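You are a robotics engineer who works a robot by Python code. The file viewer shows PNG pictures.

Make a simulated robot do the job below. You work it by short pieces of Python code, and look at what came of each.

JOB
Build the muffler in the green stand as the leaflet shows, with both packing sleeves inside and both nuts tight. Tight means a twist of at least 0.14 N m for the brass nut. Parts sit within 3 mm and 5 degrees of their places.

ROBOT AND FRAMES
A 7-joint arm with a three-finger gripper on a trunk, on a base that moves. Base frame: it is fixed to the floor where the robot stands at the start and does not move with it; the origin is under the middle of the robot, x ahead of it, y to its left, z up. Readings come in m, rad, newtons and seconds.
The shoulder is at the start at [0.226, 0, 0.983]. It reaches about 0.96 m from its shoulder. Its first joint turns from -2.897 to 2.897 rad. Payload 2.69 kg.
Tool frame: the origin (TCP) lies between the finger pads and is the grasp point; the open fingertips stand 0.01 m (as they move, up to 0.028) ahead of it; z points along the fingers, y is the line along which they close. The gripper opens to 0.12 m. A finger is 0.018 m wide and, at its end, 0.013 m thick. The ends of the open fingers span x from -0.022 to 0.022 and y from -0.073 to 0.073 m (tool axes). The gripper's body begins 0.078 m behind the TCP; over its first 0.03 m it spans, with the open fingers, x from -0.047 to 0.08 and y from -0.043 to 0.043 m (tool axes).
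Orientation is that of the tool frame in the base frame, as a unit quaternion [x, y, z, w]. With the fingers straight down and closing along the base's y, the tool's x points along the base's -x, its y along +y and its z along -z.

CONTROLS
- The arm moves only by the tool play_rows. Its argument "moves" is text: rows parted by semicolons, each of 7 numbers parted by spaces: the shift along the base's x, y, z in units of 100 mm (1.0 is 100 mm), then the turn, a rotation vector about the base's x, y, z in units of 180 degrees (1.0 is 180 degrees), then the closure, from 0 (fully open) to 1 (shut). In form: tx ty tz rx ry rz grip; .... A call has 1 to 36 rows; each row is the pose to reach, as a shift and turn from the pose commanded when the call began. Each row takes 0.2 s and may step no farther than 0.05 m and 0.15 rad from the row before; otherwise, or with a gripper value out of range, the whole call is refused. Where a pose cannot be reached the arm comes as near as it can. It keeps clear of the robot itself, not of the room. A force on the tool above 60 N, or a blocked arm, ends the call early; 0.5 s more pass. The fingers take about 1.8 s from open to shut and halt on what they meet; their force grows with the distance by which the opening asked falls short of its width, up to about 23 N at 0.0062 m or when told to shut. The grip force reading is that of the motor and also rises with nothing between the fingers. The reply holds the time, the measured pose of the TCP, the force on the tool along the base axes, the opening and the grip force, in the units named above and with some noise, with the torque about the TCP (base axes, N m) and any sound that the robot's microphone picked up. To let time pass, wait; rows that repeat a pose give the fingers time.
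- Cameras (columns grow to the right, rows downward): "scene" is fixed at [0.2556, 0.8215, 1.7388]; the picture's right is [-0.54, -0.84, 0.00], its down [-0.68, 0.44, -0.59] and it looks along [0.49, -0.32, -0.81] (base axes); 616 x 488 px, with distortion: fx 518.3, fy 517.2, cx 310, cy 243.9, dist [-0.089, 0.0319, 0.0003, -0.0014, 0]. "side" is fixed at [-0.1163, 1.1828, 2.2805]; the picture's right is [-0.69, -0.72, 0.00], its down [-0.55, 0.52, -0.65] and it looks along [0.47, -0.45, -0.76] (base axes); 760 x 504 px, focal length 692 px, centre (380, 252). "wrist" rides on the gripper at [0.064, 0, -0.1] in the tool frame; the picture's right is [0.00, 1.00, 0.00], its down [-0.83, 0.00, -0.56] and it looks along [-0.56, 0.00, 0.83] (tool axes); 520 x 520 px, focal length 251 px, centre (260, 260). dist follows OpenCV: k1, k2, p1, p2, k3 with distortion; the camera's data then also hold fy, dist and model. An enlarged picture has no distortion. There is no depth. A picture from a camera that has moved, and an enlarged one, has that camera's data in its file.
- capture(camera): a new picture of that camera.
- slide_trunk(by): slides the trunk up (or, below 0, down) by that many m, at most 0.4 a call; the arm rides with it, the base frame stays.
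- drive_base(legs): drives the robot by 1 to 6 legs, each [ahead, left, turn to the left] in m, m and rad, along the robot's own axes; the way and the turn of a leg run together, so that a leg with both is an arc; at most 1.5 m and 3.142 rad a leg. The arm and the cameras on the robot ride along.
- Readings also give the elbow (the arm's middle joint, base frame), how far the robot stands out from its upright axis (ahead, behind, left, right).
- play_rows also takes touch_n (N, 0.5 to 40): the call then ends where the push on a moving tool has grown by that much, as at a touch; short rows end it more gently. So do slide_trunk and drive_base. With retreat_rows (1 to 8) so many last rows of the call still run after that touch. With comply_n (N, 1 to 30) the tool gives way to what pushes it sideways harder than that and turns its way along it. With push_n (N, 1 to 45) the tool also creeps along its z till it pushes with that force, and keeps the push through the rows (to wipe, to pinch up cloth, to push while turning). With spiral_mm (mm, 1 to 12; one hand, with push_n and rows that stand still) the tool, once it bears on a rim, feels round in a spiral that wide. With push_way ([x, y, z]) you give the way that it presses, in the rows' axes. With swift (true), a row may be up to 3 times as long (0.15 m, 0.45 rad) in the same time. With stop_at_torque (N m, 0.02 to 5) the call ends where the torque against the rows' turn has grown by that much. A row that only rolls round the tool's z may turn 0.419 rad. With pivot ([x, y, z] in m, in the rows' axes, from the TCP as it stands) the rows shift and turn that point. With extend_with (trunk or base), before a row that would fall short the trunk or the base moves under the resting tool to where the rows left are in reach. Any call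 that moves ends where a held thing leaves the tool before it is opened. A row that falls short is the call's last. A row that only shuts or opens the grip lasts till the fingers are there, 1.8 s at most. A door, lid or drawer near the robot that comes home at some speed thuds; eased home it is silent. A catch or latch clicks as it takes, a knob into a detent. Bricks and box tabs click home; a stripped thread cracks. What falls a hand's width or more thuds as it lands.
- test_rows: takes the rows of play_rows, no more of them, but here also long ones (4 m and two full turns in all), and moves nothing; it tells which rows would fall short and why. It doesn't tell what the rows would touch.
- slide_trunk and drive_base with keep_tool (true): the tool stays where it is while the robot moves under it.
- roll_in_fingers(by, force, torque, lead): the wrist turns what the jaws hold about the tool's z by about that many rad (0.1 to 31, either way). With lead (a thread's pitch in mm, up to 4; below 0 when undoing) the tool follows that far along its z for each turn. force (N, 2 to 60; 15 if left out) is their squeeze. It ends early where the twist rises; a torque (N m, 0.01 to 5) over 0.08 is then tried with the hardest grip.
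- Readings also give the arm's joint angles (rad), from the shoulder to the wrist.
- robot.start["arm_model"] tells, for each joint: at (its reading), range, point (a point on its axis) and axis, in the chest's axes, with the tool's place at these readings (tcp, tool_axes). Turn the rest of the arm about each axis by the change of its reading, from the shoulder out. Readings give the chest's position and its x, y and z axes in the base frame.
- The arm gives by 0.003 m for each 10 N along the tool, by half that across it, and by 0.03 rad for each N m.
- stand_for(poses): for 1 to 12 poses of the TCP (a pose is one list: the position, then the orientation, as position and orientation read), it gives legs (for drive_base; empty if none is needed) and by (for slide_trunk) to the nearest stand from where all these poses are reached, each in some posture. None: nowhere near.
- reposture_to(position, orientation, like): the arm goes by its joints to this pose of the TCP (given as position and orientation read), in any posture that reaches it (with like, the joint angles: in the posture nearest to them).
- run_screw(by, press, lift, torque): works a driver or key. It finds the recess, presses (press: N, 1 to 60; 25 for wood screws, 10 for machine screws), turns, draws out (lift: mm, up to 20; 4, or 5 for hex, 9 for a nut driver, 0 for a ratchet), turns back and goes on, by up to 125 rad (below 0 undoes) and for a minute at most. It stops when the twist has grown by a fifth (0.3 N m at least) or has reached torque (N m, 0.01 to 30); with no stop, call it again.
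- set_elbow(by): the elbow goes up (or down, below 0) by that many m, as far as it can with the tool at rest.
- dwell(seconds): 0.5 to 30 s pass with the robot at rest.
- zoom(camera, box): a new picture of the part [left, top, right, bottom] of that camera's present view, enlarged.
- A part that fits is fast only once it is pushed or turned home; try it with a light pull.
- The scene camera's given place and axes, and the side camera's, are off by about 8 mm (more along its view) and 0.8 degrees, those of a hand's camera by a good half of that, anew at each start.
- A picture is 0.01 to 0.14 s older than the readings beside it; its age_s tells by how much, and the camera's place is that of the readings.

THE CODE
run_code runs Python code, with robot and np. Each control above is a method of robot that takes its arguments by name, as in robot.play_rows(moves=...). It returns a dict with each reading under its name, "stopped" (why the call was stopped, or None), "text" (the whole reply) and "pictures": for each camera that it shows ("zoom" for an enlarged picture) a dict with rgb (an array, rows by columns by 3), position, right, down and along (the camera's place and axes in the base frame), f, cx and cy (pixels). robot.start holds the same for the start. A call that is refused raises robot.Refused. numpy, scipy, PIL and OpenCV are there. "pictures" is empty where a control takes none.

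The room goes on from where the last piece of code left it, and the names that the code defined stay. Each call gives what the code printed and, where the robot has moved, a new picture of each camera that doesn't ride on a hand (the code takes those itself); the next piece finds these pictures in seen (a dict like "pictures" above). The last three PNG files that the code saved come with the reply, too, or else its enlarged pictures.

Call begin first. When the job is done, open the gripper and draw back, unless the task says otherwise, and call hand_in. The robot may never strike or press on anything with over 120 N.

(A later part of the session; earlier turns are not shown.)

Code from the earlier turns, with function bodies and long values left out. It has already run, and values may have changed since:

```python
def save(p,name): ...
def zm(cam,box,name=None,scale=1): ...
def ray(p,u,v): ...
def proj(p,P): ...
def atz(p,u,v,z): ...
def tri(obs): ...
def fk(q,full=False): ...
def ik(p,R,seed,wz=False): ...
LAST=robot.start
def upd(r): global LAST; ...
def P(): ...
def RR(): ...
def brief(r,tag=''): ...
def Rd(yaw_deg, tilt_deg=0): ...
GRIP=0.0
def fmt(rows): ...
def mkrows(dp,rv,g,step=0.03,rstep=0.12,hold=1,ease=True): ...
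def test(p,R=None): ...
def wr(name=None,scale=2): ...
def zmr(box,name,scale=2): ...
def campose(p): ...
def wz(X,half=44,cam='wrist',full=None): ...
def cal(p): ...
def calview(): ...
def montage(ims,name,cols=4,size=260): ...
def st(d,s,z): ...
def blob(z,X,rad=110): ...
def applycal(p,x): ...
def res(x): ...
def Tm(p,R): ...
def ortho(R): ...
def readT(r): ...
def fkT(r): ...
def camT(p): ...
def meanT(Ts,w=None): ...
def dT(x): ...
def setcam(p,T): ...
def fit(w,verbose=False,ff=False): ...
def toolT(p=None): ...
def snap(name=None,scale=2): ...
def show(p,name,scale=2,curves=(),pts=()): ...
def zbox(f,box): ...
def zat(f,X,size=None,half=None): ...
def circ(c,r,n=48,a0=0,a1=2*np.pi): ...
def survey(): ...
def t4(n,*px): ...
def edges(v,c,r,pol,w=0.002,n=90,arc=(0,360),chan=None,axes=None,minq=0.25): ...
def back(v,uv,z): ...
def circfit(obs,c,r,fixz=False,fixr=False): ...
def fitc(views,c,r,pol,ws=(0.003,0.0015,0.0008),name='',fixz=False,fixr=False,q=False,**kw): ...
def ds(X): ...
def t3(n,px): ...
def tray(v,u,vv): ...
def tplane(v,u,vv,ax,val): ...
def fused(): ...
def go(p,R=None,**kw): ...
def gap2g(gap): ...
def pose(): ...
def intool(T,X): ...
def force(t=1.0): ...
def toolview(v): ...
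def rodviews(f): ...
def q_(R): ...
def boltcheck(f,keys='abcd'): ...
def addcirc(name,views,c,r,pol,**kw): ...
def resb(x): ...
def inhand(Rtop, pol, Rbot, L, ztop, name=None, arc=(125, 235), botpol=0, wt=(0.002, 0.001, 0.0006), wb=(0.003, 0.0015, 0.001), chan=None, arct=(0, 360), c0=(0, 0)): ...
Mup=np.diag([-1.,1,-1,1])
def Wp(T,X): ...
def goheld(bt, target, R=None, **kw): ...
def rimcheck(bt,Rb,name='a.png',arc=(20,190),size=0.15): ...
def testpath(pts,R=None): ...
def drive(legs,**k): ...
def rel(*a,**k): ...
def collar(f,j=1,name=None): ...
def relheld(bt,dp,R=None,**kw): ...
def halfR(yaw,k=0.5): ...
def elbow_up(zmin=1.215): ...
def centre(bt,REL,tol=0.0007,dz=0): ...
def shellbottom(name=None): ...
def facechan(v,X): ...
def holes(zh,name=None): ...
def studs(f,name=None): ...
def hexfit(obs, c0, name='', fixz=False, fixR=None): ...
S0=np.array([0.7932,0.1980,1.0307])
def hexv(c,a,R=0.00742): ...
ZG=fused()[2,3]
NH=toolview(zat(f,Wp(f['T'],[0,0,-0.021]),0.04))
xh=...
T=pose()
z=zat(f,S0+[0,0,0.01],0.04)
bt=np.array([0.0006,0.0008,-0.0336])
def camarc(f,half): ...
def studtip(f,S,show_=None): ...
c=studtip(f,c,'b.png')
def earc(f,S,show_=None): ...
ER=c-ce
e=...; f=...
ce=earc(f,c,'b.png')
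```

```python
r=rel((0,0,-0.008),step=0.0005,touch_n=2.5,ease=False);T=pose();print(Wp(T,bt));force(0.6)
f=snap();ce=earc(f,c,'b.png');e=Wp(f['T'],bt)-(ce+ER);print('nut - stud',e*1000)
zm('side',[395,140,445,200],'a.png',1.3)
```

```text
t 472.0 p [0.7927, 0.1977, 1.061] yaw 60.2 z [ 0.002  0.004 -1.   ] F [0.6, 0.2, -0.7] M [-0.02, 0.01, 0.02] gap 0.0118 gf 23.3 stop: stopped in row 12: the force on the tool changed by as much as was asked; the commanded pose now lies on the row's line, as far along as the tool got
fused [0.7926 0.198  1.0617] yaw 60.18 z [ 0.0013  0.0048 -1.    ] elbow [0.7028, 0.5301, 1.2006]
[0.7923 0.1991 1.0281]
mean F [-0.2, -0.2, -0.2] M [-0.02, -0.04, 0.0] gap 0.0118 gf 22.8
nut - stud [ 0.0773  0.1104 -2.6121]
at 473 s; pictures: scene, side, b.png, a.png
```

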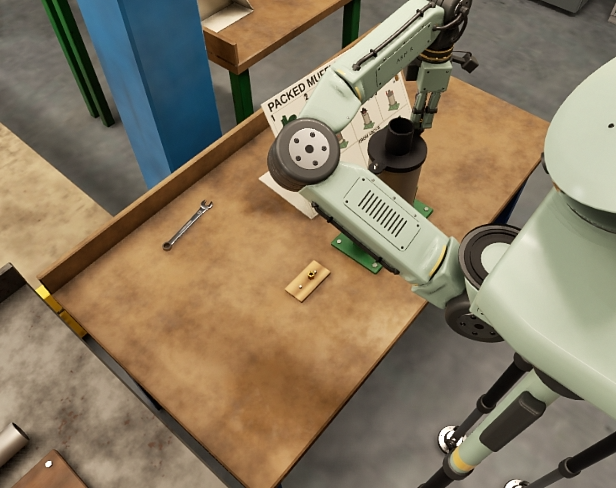

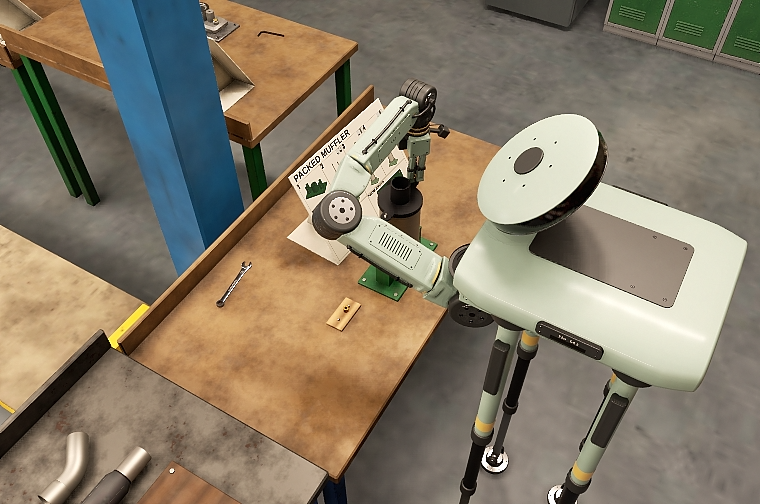

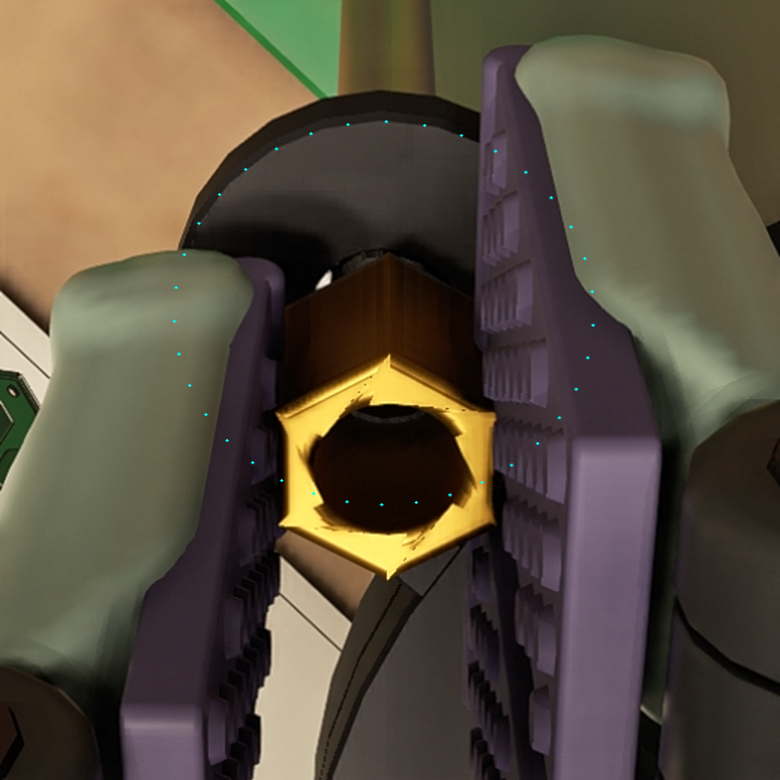

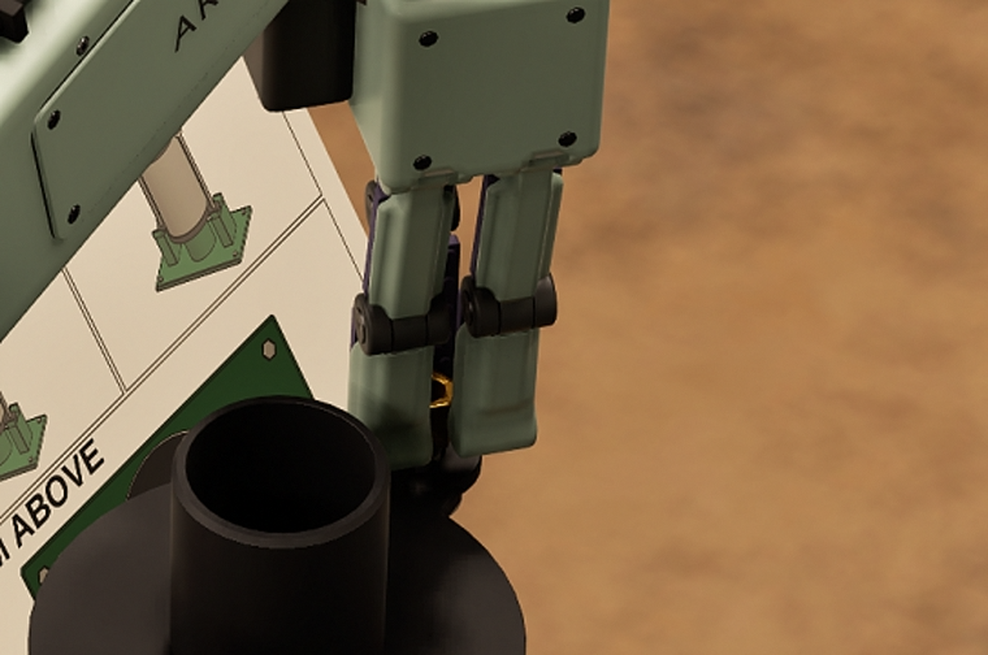

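```python
def twist(ang,push=3,tq=0.12,step=0.12,lead=0.00125,piv=None,**kw):
    T=fused();pv=T[:3,:3]@(Mup[:3,:3]@(bt if piv is None else piv));n=int(np.ceil(abs(ang)/step))
    rows=[np.r_[0,0,-lead*ang*i/n/(2*np.pi)*10,T[:3,2]*0+np.array([0,0,-ang*i/n/np.pi]),GRIP] for i in range(1,n+1)]
    k=dict(pivot=pv.tolist(),**kw)
    if push: k['push_n']=push
    if tq: k['stop_at_torque']=tq
    r=upd(robot.play_rows(moves=fmt(rows+[rows[-1]]),**k));brief(r)
    print('   ',[l for l in r['text'].splitlines() if not any(l.startswith(h) for h in ('t:','position','orientation','force','moment','finger_gap','grip_force','joint angles','elbow','trunk travel','robot x','stands out','chest'))])
    return r
for i in range(3):
    r=twist(1.65);T=fused();print(Wp(T,bt))
    if r['stopped']: break
f=snap();z=zat(f,S0+[0,0,0.003],0.04);show(z,'a.png',1.5)
```

```text
t 475.8 p [0.7931, 0.1972, 1.0617] yaw -34.5 z [ 0.004 -0.008 -1.   ] F [0.9, -2.7, 2.6] M [0.01, 0.03, 0.02] gap 0.0118 gf 22.4 stop: None
    ["joints allow a turn about the tool's z of: [3.84, -2.269]"]
[0.7936 0.1981 1.0281]
 t 479.2 p [0.7929, 0.1984, 1.0615] yaw -129.3 z [-0.001 -0.007 -1.   ] F [2.4, -4.7, 3.6] M [-0.01, 0.0, 0.02] gap 0.0118 gf 23.0 stop: None
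    ["joints allow a turn about the tool's z of: [2.269, -3.84]"]
[0.7924 0.1977 1.028 ]
 t 482.6 p [0.7938, 0.198, 1.0609] yaw 136.1 z [-0.001 -0.002 -1.   ] F [-0.2, -2.1, 2.6] M [0.03, 0.0, 0.03] gap 0.0118 gf 22.7 stop: None
    ["joints allow a turn about the tool's z of: [0.524, -5.585]"]
[0.7923 0.1985 1.0274]
at 483 s; pictures: scene, side, a.png
```

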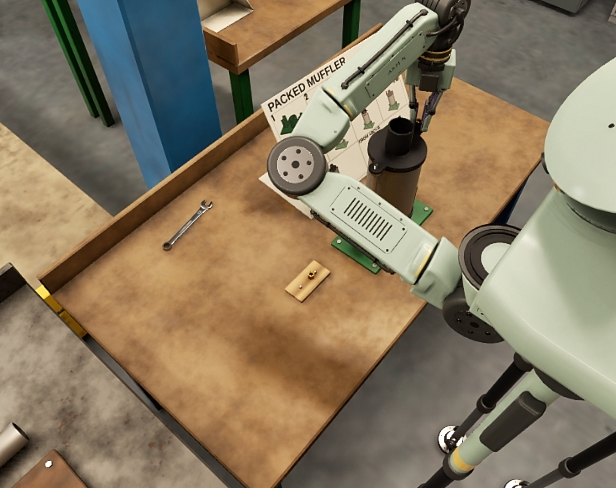

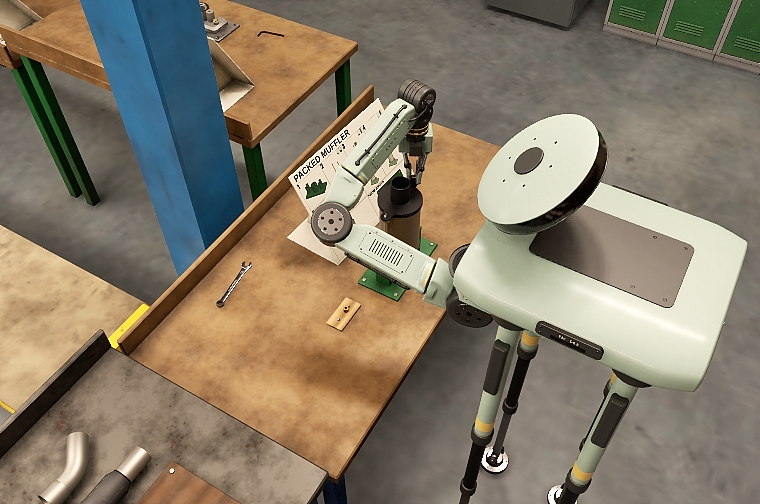

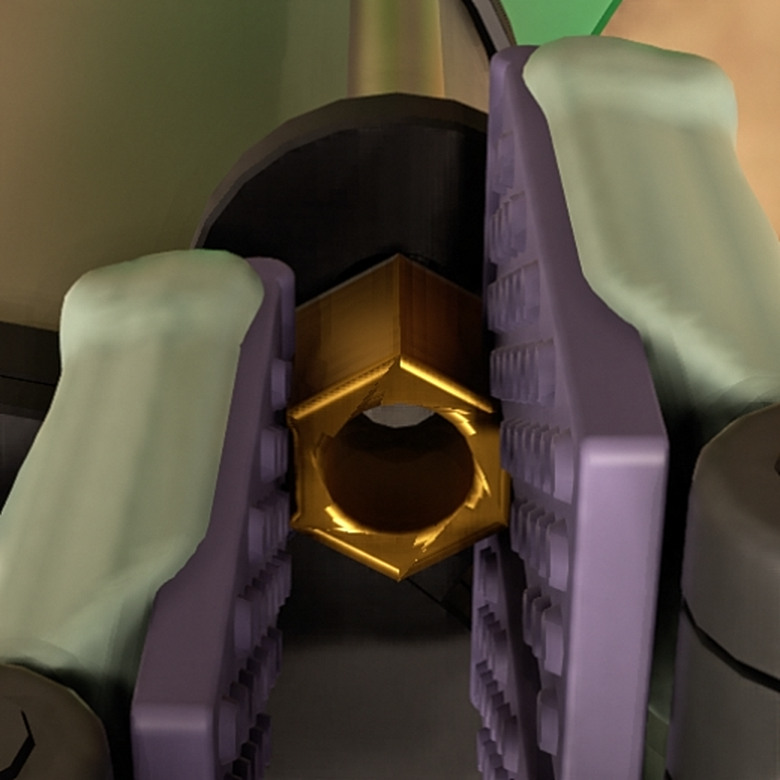

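```python
force(0.8)
rel((0,0,0.001),q=True);force(0.8)
rel((0,0,0.001),q=True);force(0.8);T=pose()
rel((0,0,0.0007),q=True);force(0.8);T=pose()
```

```text
mean F [-1.3, -2.1, 2.0] M [-0.04, 0.01, 0.0] gap 0.0118 gf 22.5
mean F [-0.4, -3.1, 0.7] M [-0.07, 0.0, 0.02] gap 0.0118 gf 22.4
mean F [-2.2, 0.2, -3.7] M [-0.05, 0.04, 0.0] gap 0.0118 gf 23.4
fused [0.795  0.1988 1.0613] yaw 136.28 z [-0.0044 -0.0019 -1.    ] elbow [0.7349, 0.5202, 1.1487]
mean F [-1.5, -0.3, -5.5] M [-0.03, 0.04, -0.01] gap 0.0118 gf 22.3
fused [0.7943 0.1987 1.0613] yaw 136.26 z [-0.0045 -0.0011 -1.    ] elbow [0.7336, 0.5259, 1.1547]
at 488 s; pictures: scene, side
```

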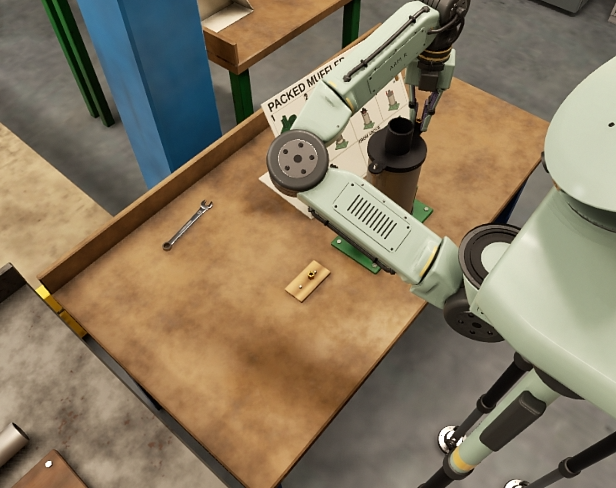

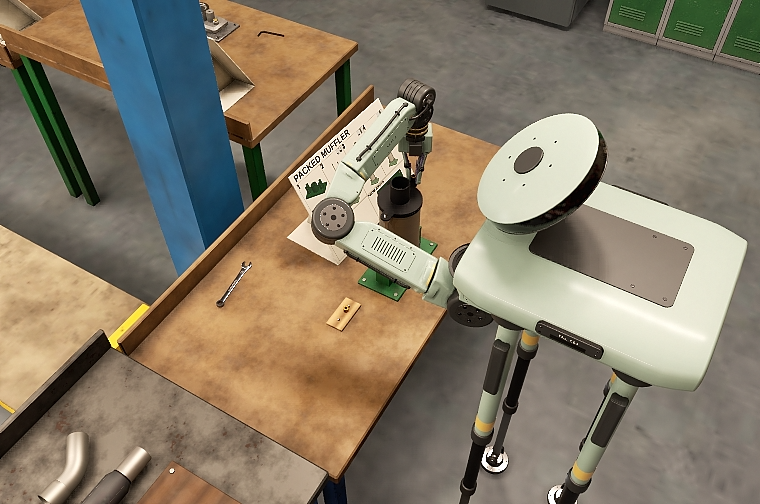

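```python
rel((0,0,-0.0015),q=True);force(0.5)
rel(g=gap2g(0.026),hold=2,q=True)
rel(rv=(0,0,np.pi*0.5),q=True);rel(rv=(0,0,np.pi*0.5),q=True)
T=pose();YAW=np.degrees(np.arctan2(-T[1,0],-T[0,0]))
go([0.7928,0.1988,1.0585],halfR(YAW),step=0.003,q=True);pose();print(LAST['joint angles'])
f=snap();z=zat(f,S0+[0,0,0.003],0.04);show(toolview(z),'a.png',2,[hexv([0,0,1.041-f['T'][2,3]],0)])
```

```text
mean F [-1.2, -0.4, -3.3] M [0.0, 0.01, -0.02] gap 0.0118 gf 22.8
  !! ['mean force: [-0.31, -0.01, -0.82]']
fused [0.7938 0.1987 1.061 ] yaw -43.53 z [ 0.003   0.0005 -1.    ] elbow [0.7013, 0.5365, 1.2007]
fused [0.793 0.199 1.059] yaw -43.73 z [ 0.0034 -0.0014 -1.    ] elbow [0.7008, 0.5341, 1.2012]
[-0.36, 2.018, 1.164, 1.876, -2.128, -1.78, -0.632]
at 498 s; pictures: scene, side, a.png
```

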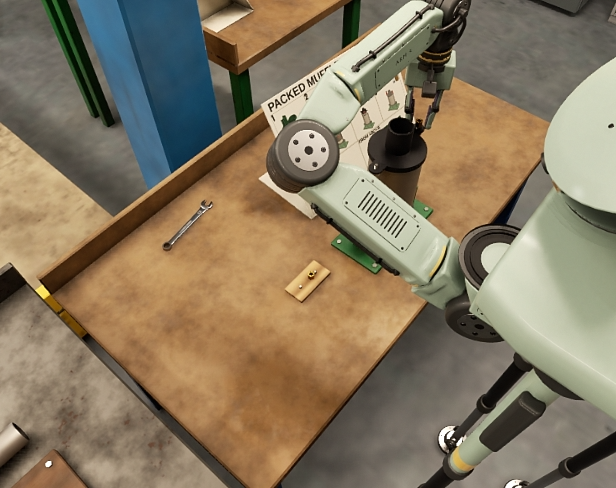

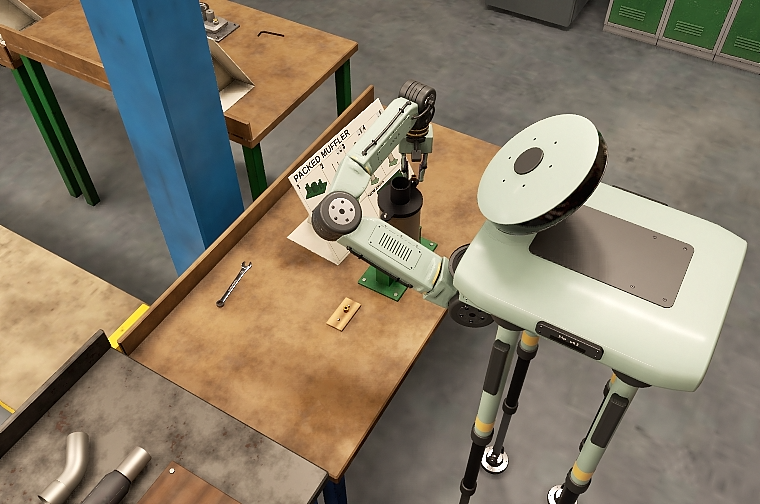

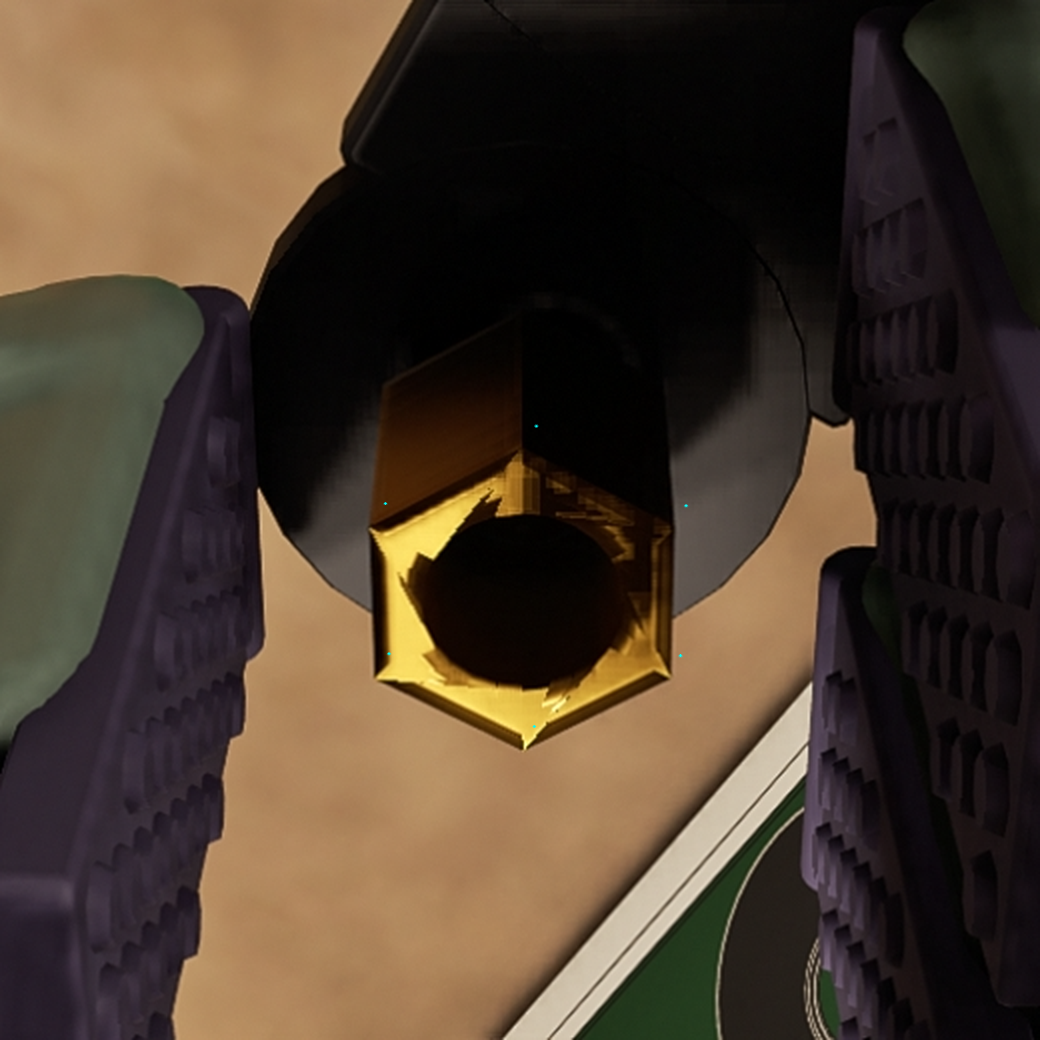

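```python
rel(f['T'][:3,:3]@(Mup[:3,:3]@np.array([0.0008,-0.0006,0])),q=True);pose()
r=upd(robot.roll_in_fingers(by=12.5,lead=1.25,torque=0.2));print(r['text'])
GRIP=gap2g(r['finger_gap']);pose()
f=snap();z=zat(f,S0+[0,0,0.003],0.04);show(toolview(z),'a.png',2,[hexv([0,0,1.0385-f['T'][2,3]],0)])
```

```text
fused [0.792  0.1979 1.0588] yaw -43.70 z [ 0.0036 -0.0008 -1.    ] elbow [0.7038, 0.5379, 1.1987]
t: 534.1
position: [0.7921, 0.2001, 1.055]
orientation: [0.938, -0.347, 0.001, -0.003]
force: [1.0, -1.1, 0.4]
mean force: [0.19, -0.14, 0.03]
moment: [0.0, 0.04, 0.01]
finger_gap: 0.0193
grip_force: 0.2
joint angles: [-0.23, 1.785, 1.021, 1.88, -1.974, -2.012, 2.327]
elbow: [0.7453, 0.5145, 1.1278]
trunk travel left (down, up): [-0.609, 0.004]
robot x, y, heading: [0.2082, 0.3148, 0.276]
stands out: [0.638, 0.306, 0.306, 0.348]
chest position: [0.3304, 0.3461, 1.0319]
chest axes: [[0.9622, 0.2724, 0.0], [-0.2724, 0.9622, 0.0], [0.0, 0.0, 1.0]]
fingers rolled: 12.497
strokes: 5
fused [0.7929 0.1987 1.0552] yaw 139.37 z [ 0.0025  0.0056 -1.    ] elbow [0.7453, 0.5145, 1.1278]
at 534 s; pictures: scene, side, a.png
```

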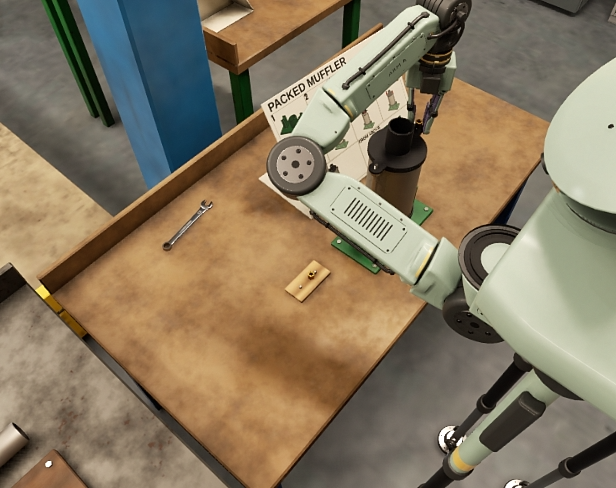

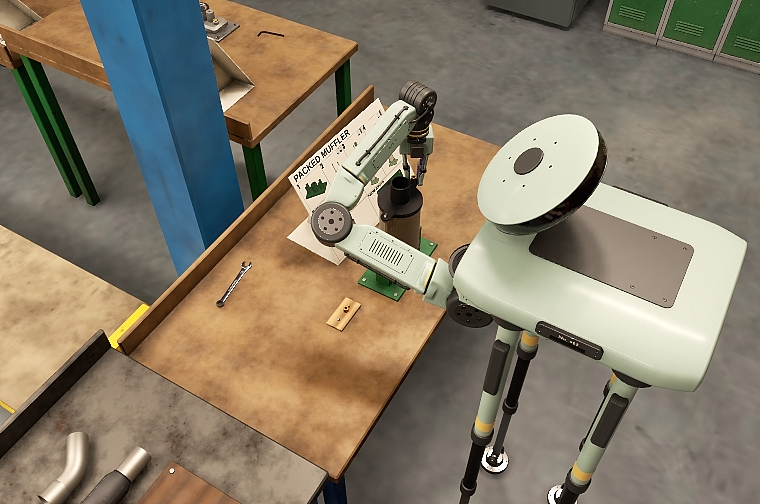

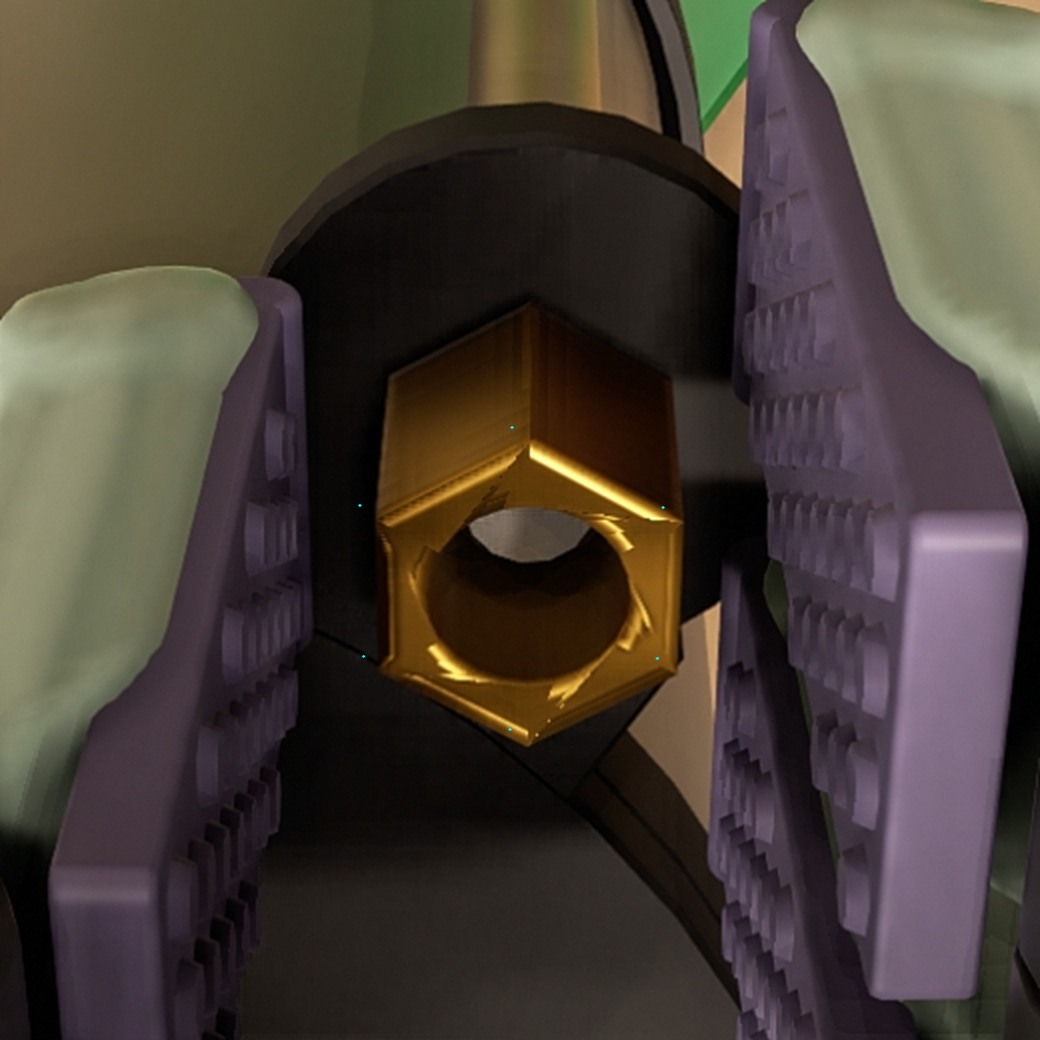

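```python
rel((0,0,0.0012),q=True);pose()
r=upd(robot.roll_in_fingers(by=14,lead=1.25,torque=0.2));print(r['text'])
GRIP=gap2g(r['finger_gap']);pose()
f=snap();z=zat(f,S0+[0,0,0.003],0.04);show(toolview(z),'a.png',2,[hexv([0,0,1.037-f['T'][2,3]],0)])
```

```text
fused [0.7944 0.1985 1.0568] yaw 139.46 z [ 0.003   0.0052 -1.    ] elbow [0.7414, 0.5188, 1.1335]
t: 584.1
position: [0.7928, 0.1987, 1.0542]
orientation: [0.877, 0.48, 0.004, -0.007]
force: [-0.7, -1.3, -0.2]
mean force: [-0.2, 0.46, 0.01]
moment: [0.03, 0.01, -0.01]
finger_gap: 0.0193
grip_force: 0.1
joint angles: [-0.236, 1.792, 1.038, 1.888, -1.976, -2.0, 0.62]
elbow: [0.7423, 0.515, 1.1321]
trunk travel left (down, up): [-0.612, 0.001]
robot x, y, heading: [0.2082, 0.3148, 0.276]
stands out: [0.638, 0.306, 0.306, 0.319]
chest position: [0.33, 0.3452, 1.0345]
chest axes: [[0.9622, 0.2724, 0.0], [-0.2724, 0.9622, 0.0], [0.0, 0.0, 1.0]]
fingers rolled: 13.998
strokes: 6
fused [0.7924 0.1987 1.054 ] yaw -122.74 z [ 0.0014  0.0155 -0.9999] elbow [0.7423, 0.515, 1.1321]
at 584 s; pictures: scene, side, a.png
```

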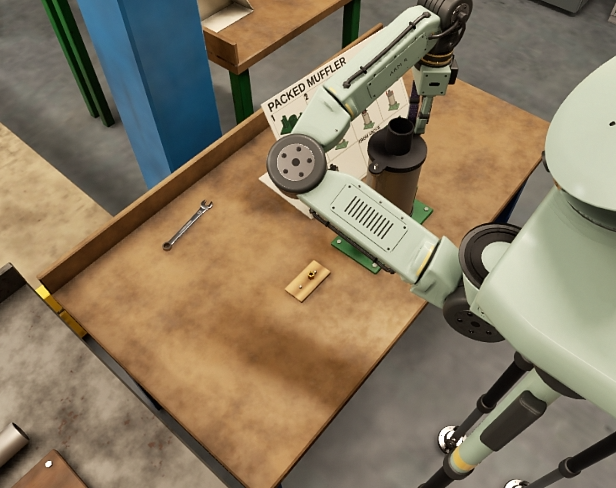

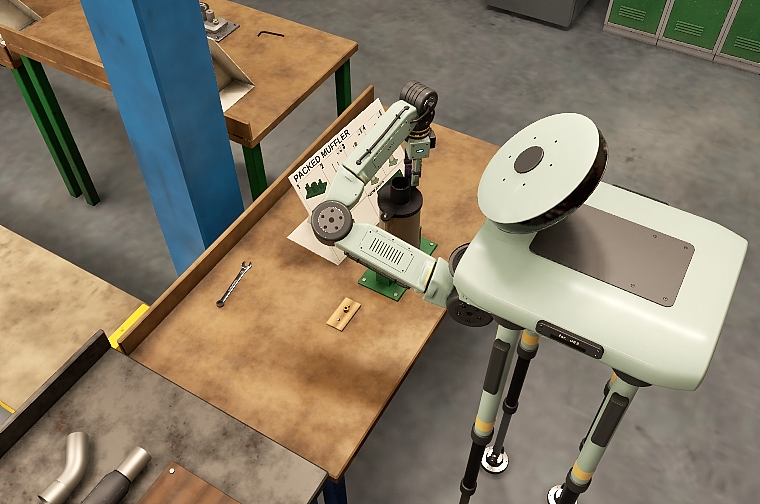

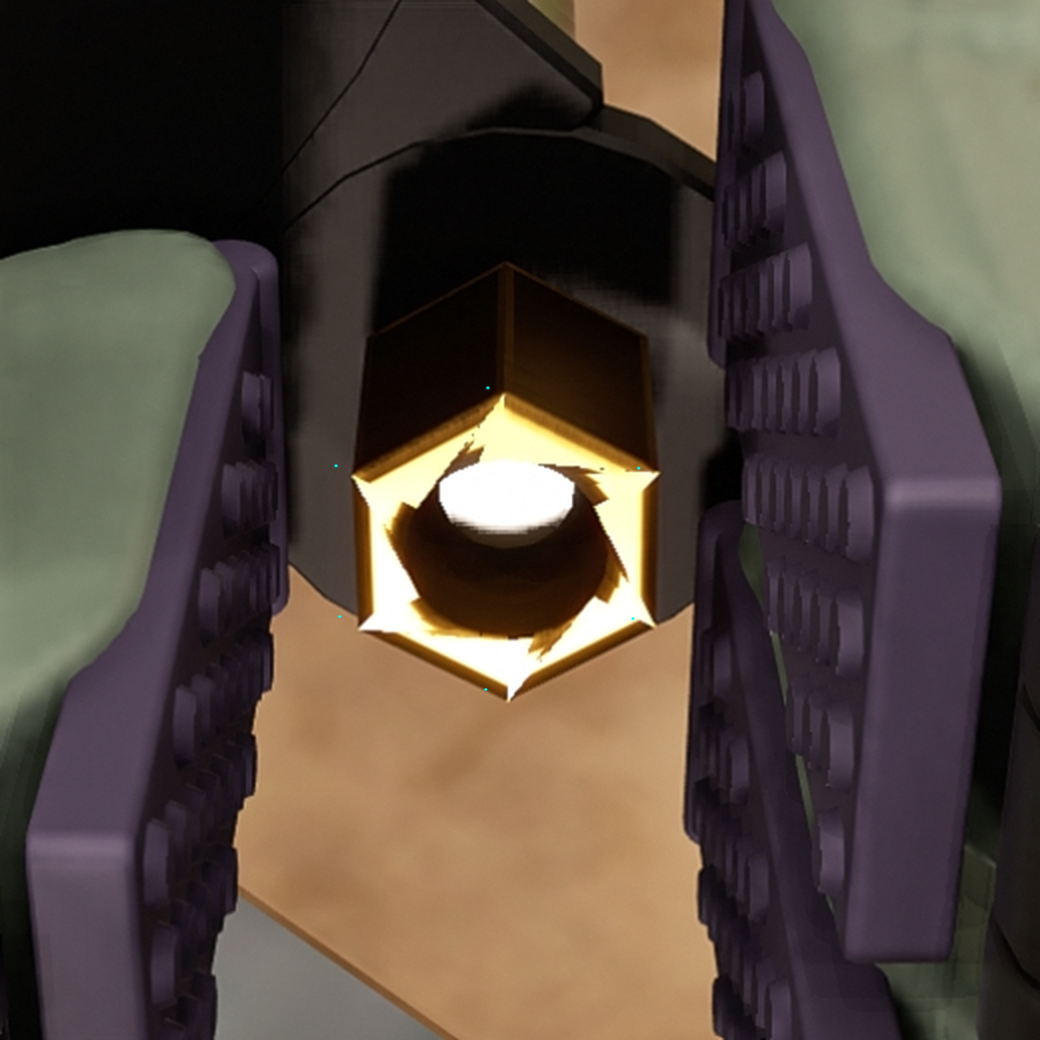

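```python
xh=hexfit([(z,[(504,394),(659,473),(654,625),(510,700),(361,629),(353,477)],[(506,263)])],np.array([0.7928,0.1987,1.037]),'nut',fixR=0.0075)
def tipdepth(z,xh,uv):
    # far edge of the stud's top face (r=3 mm) seen in the bore
    o,d=ray(z,uv[0]/2,uv[1]/2);h=np.linalg.norm(xh[:2]-o[:2])+0.003
    zz=o[2]+d[2]*h/np.linalg.norm(d[:2]);print('stud tip z',zz,'below nut top %.2f mm'%((xh[2]-zz)*1000))
tipdepth(z,xh,(507,535))
zm('side',[395,160,445,210],'b.png',1.3);zm('scene',[395,95,455,155],'c.png',1.3)
```

```text
nut c [0.7928 0.198  1.0367] AF 12.99 corner dir 58.7 h 13.9 rms px 0.6
stud tip z 1.029525421102682 below nut top 7.15 mm
at 584 s; pictures: b.png, c.png
```

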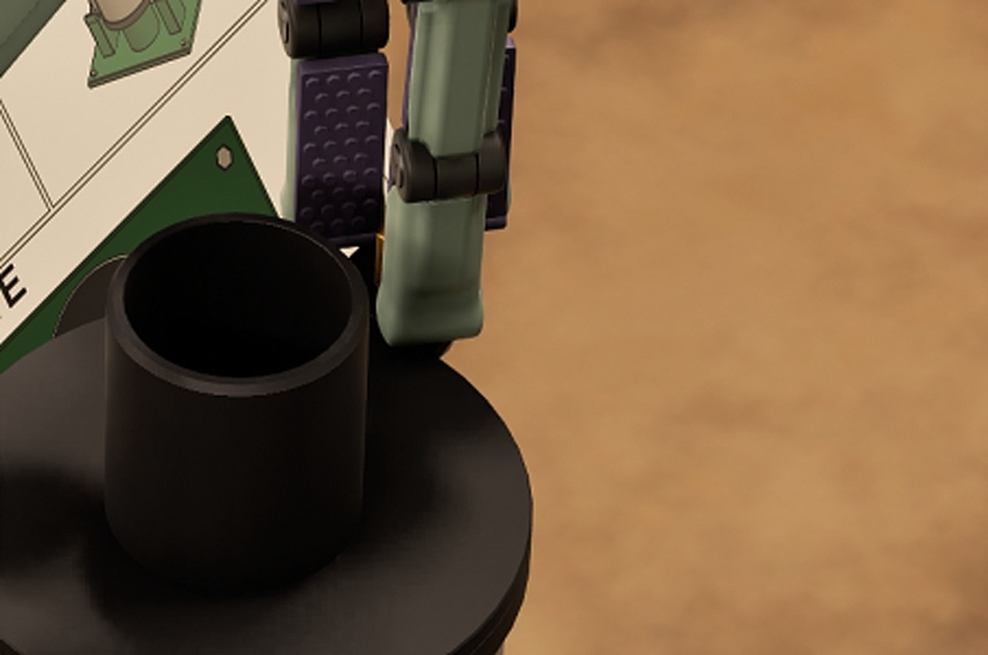

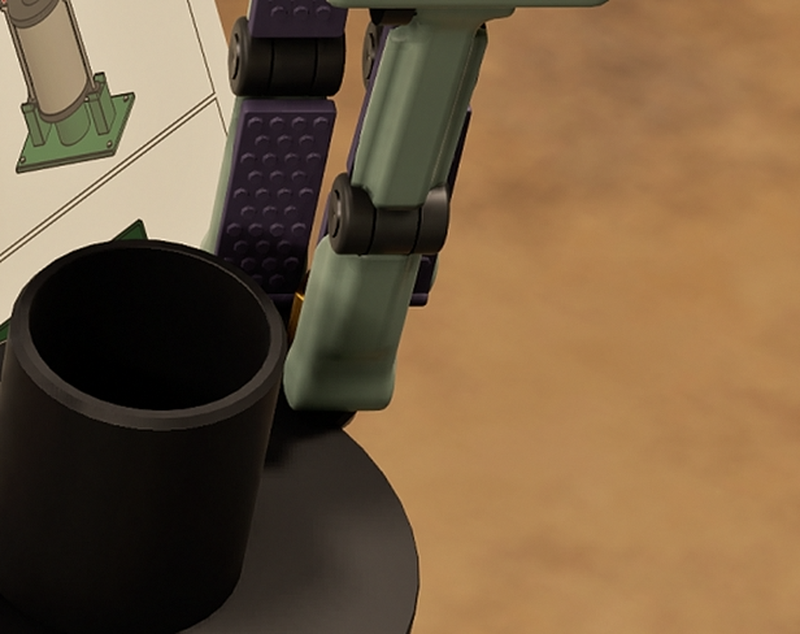

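```python
go([0.7928,0.1984,1.0555],halfR(-121.5,0.8),q=True);pose()
r=upd(robot.roll_in_fingers(by=9,lead=1.25,torque=0.2));print(r['text'])
GRIP=gap2g(r['finger_gap']);pose()
f=snap();z=zat(f,S0+[0,0,0.003],0.04);show(toolview(z),'a.png',2,[hexv([0,0,1.037-f['T'][2,3]],0)])
```

```text
fused [0.793  0.1976 1.055 ] yaw -121.69 z [ 0.0045  0.0047 -1.    ] elbow [0.7426, 0.5219, 1.141]
t: 595.2
position: [0.792, 0.1989, 1.0539]
orientation: [0.942, 0.337, 0.001, -0.002]
force: [-0.1, 0.5, -0.6]
mean force: [-0.13, -0.06, 0.04]
moment: [0.02, -0.02, 0.0]
finger_gap: 0.0193
grip_force: 0.1
joint angles: [-0.225, 1.763, 1.016, 1.89, -1.962, -2.023, 0.92]
elbow: [0.746, 0.5128, 1.1231]
trunk travel left (down, up): [-0.612, 0.001]
robot x, y, heading: [0.2082, 0.3148, 0.276]
stands out: [0.64, 0.306, 0.306, 0.317]
chest position: [0.33, 0.3452, 1.0347]
chest axes: [[0.9622, 0.2724, 0.0], [-0.2724, 0.9622, 0.0], [0.0, 0.0, 1.0]]
fingers rolled: 0.297
strokes: 2
stopped: the twist at the wrist rose to the torque asked for
fused [0.792  0.1984 1.0537] yaw -140.58 z [ 0.0003  0.0045 -1.    ] elbow [0.746, 0.5128, 1.1231]
at 595 s; pictures: scene, side, a.png
```

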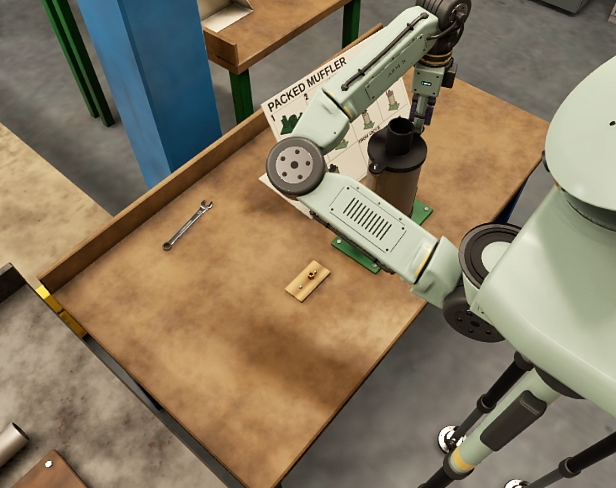

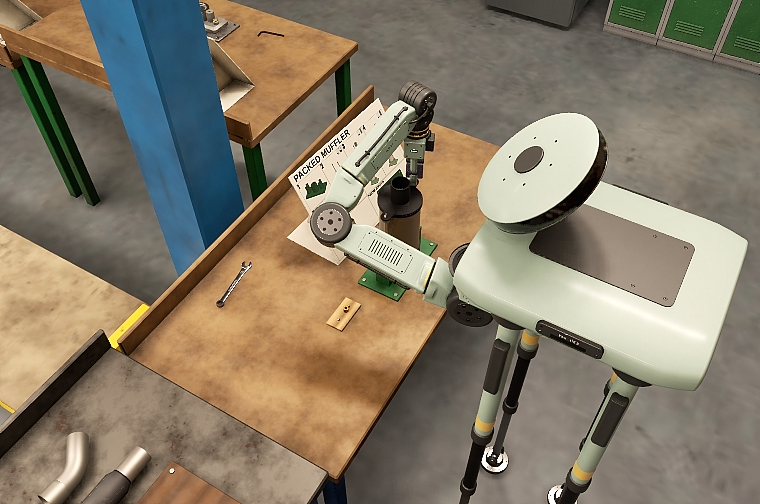

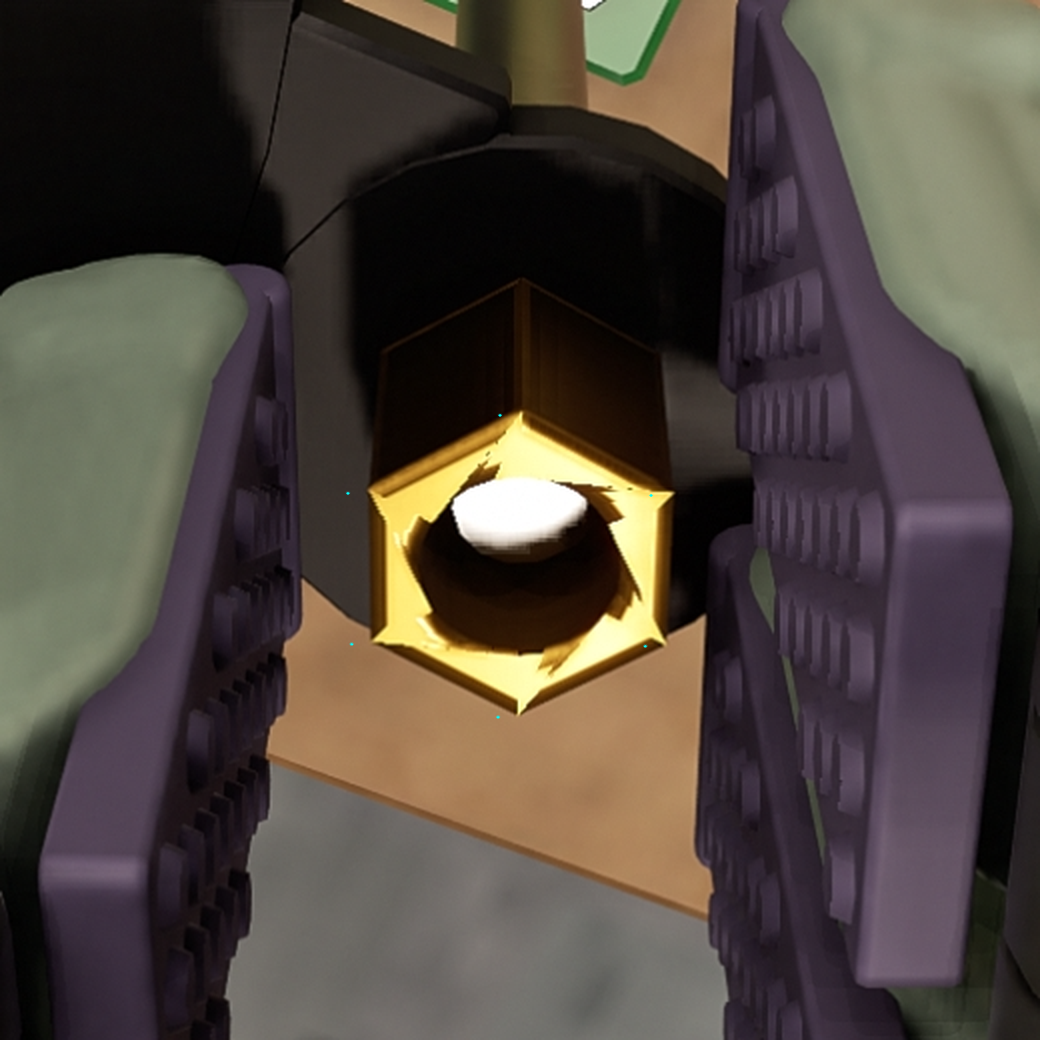

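```python
def mz(n=5):
    M=[];Fs=[]
    for i in range(n):
        r=upd(robot.dwell(seconds=0.5));M.append(r['moment']);Fs.append(r['force'])
    return np.mean(M,0),np.mean(Fs,0)
def yawnow():
    T=fused();return np.degrees(np.arctan2(-T[1,0],-T[0,0]))
def torque_check(limit=0.2,step=0.02,nmax=14):
    m0,f0=mz(6);print('open',m0,f0)
    rel(g=1.0,hold=3,q=True);m,F_=mz(4);print('gripped Mz %.3f'%(m[2]-m0[2]),F_,'gap',LAST['finger_gap'],'yaw %.2f'%yawnow())
    for i in range(nmax):
        if m[2]-m0[2]>=limit: break
        r=rel(rv=(0,0,-step),q=True);m,F_=mz(4);print(i,'Mz %.3f'%(m[2]-m0[2]),F_,'gap',LAST['finger_gap'],'yaw %.2f'%yawnow())
    return m[2]-m0[2]
A0=hexfit([(z,[(521,411),(673,492),(667,644),(519,715),(372,642),(368,491)],[(521,278)])],np.array([0.7928,0.1987,1.037]),'nut',fixR=0.0075)
tipdepth(z,A0,(521,556))
m=torque_check(0.19)
f=snap();z=zat(f,S0+[0,0,0.003],0.04);show(z,'a.png',2)
```

```text
nut c [0.7923 0.1976 1.0362] AF 12.99 corner dir 39.7 h 13.8 rms px 0.3
stud tip z 1.0296721819322363 below nut top 6.57 mm
open [ 0.0083 -0.015   0.015 ] [ 0.0833 -0.1667 -0.0333]
  !! ['mean force: [0.26, -0.64, -0.1]']
gripped Mz -0.035 [-0.275 -0.3   -0.175] gap 0.0123 yaw -140.57
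0 Mz 0.053 [-0.45   0.525  0.   ] gap 0.0123 yaw -141.63
1 Mz 0.052 [-0.3    1.025  0.05 ] gap 0.0123 yaw -142.96
2 Mz 0.058 [ 0.     0.55  -0.075] gap 0.0123 yaw -143.90
3 Mz 0.053 [0.9  3.1  0.15] gap 0.0123 yaw -145.31
4 Mz 0.072 [ 0.775  0.65  -0.275] gap 0.0123 yaw -146.26
5 Mz 0.060 [0.25  0.675 0.275] gap 0.0123 yaw -147.47
6 Mz 0.063 [-0.325  0.2    0.125] gap 0.0123 yaw -148.79
7 Mz 0.060 [-0.75   0.35  -0.275] gap 0.0123 yaw -149.76
8 Mz 0.058 [-0.25   1.375 -3.225] gap 0.0123 yaw -150.97
9 Mz 0.095 [ 1.3    0.775 -0.375] gap 0.0123 yaw -152.02
10 Mz 0.095 [ 0.775  1.1   -0.1  ] gap 0.0123 yaw -153.38
11 Mz 0.080 [-0.125  0.625 -0.15 ] gap 0.0123 yaw -154.23
12 Mz 0.067 [-0.6    0.275 -0.4  ] gap 0.0123 yaw -155.55
13 Mz 0.055 [ 1.225  0.7   -0.15 ] gap 0.0123 yaw -156.79
at 639 s; pictures: scene, side, a.png
```

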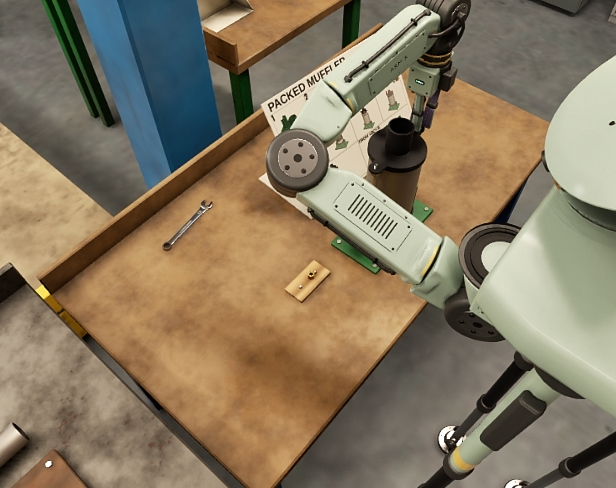

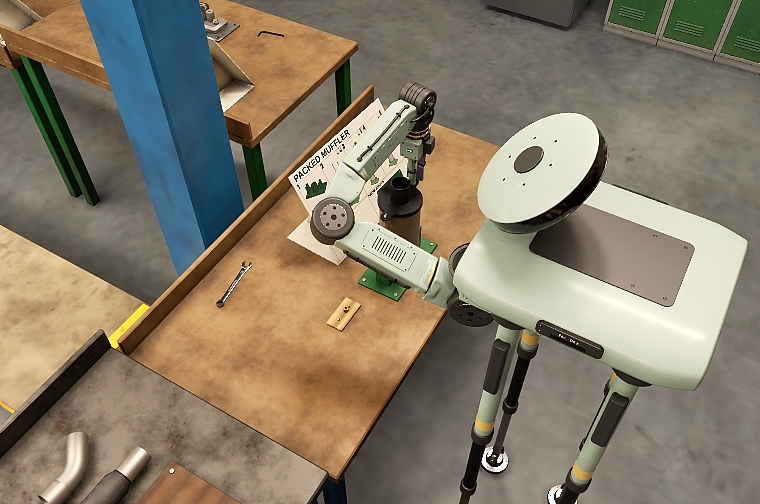

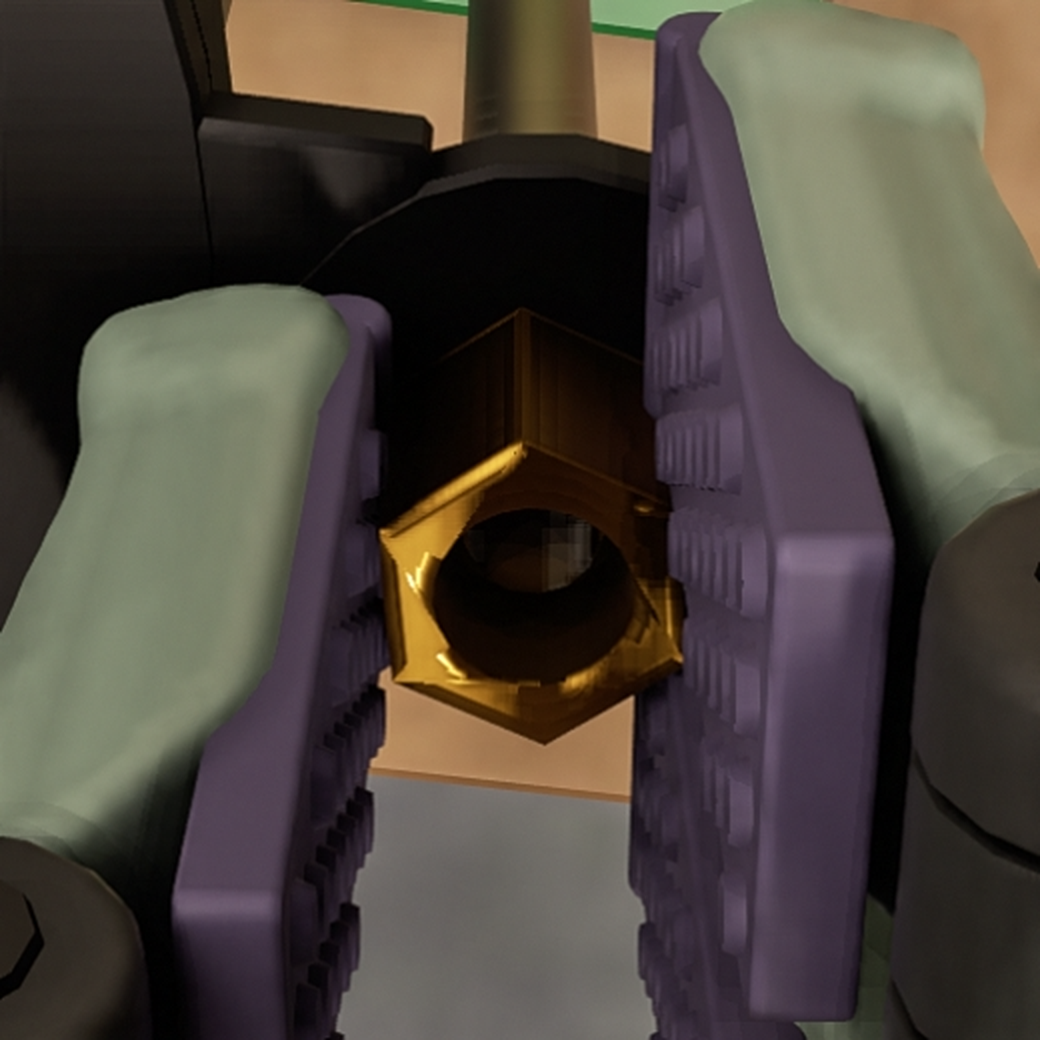

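```python
for i in range(10):
    r=rel(rv=(0,0,-0.05),q=True);m1=r['moment'][2];m,F_=mz(3);print(i,'Mz at end %.2f, at rest %.3f'%(m1,m[2]),F_,'gap',LAST['finger_gap'],'yaw %.2f'%yawnow())
    if m[2]>0.19: break
f=snap();z=zat(f,S0+[0,0,0.003],0.04);show(z,'a.png',2)
```

```text
0 Mz at end 0.21, at rest 0.103 [ 1.8    -1.6    -0.6333] gap 0.0123 yaw -159.81
1 Mz at end 0.23, at rest 0.110 [ 0.0667  0.4    -0.6333] gap 0.0123 yaw -162.30
2 Mz at end 0.20, at rest 0.100 [0.0333 0.4    0.2   ] gap 0.0128 yaw -165.20
3 Mz at end 0.17, at rest 0.103 [ 2.0333 -1.6667  0.4   ] gap 0.0128 yaw -168.01
4 Mz at end 0.18, at rest 0.083 [1.1 0.5 0. ] gap 0.0132 yaw -170.89
5 Mz at end 0.21, at rest 0.077 [ 0.2667  0.1333 -0.1667] gap 0.0136 yaw -173.79
6 Mz at end 0.17, at rest 0.100 [ 1.5667 -0.5    -0.2667] gap 0.0136 yaw -176.68
7 Mz at end 0.17, at rest 0.103 [ 1.2667  0.1333 -0.2   ] gap 0.014 yaw -179.48
8 Mz at end 0.10, at rest 0.000 [0.1    0.6667 0.1333] gap 0.0127 yaw 177.45
9 Mz at end 0.13, at rest 0.053 [-0.6333  0.5667  0.3   ] gap 0.0127 yaw 174.71
at 659 s; pictures: scene, side, a.png
```

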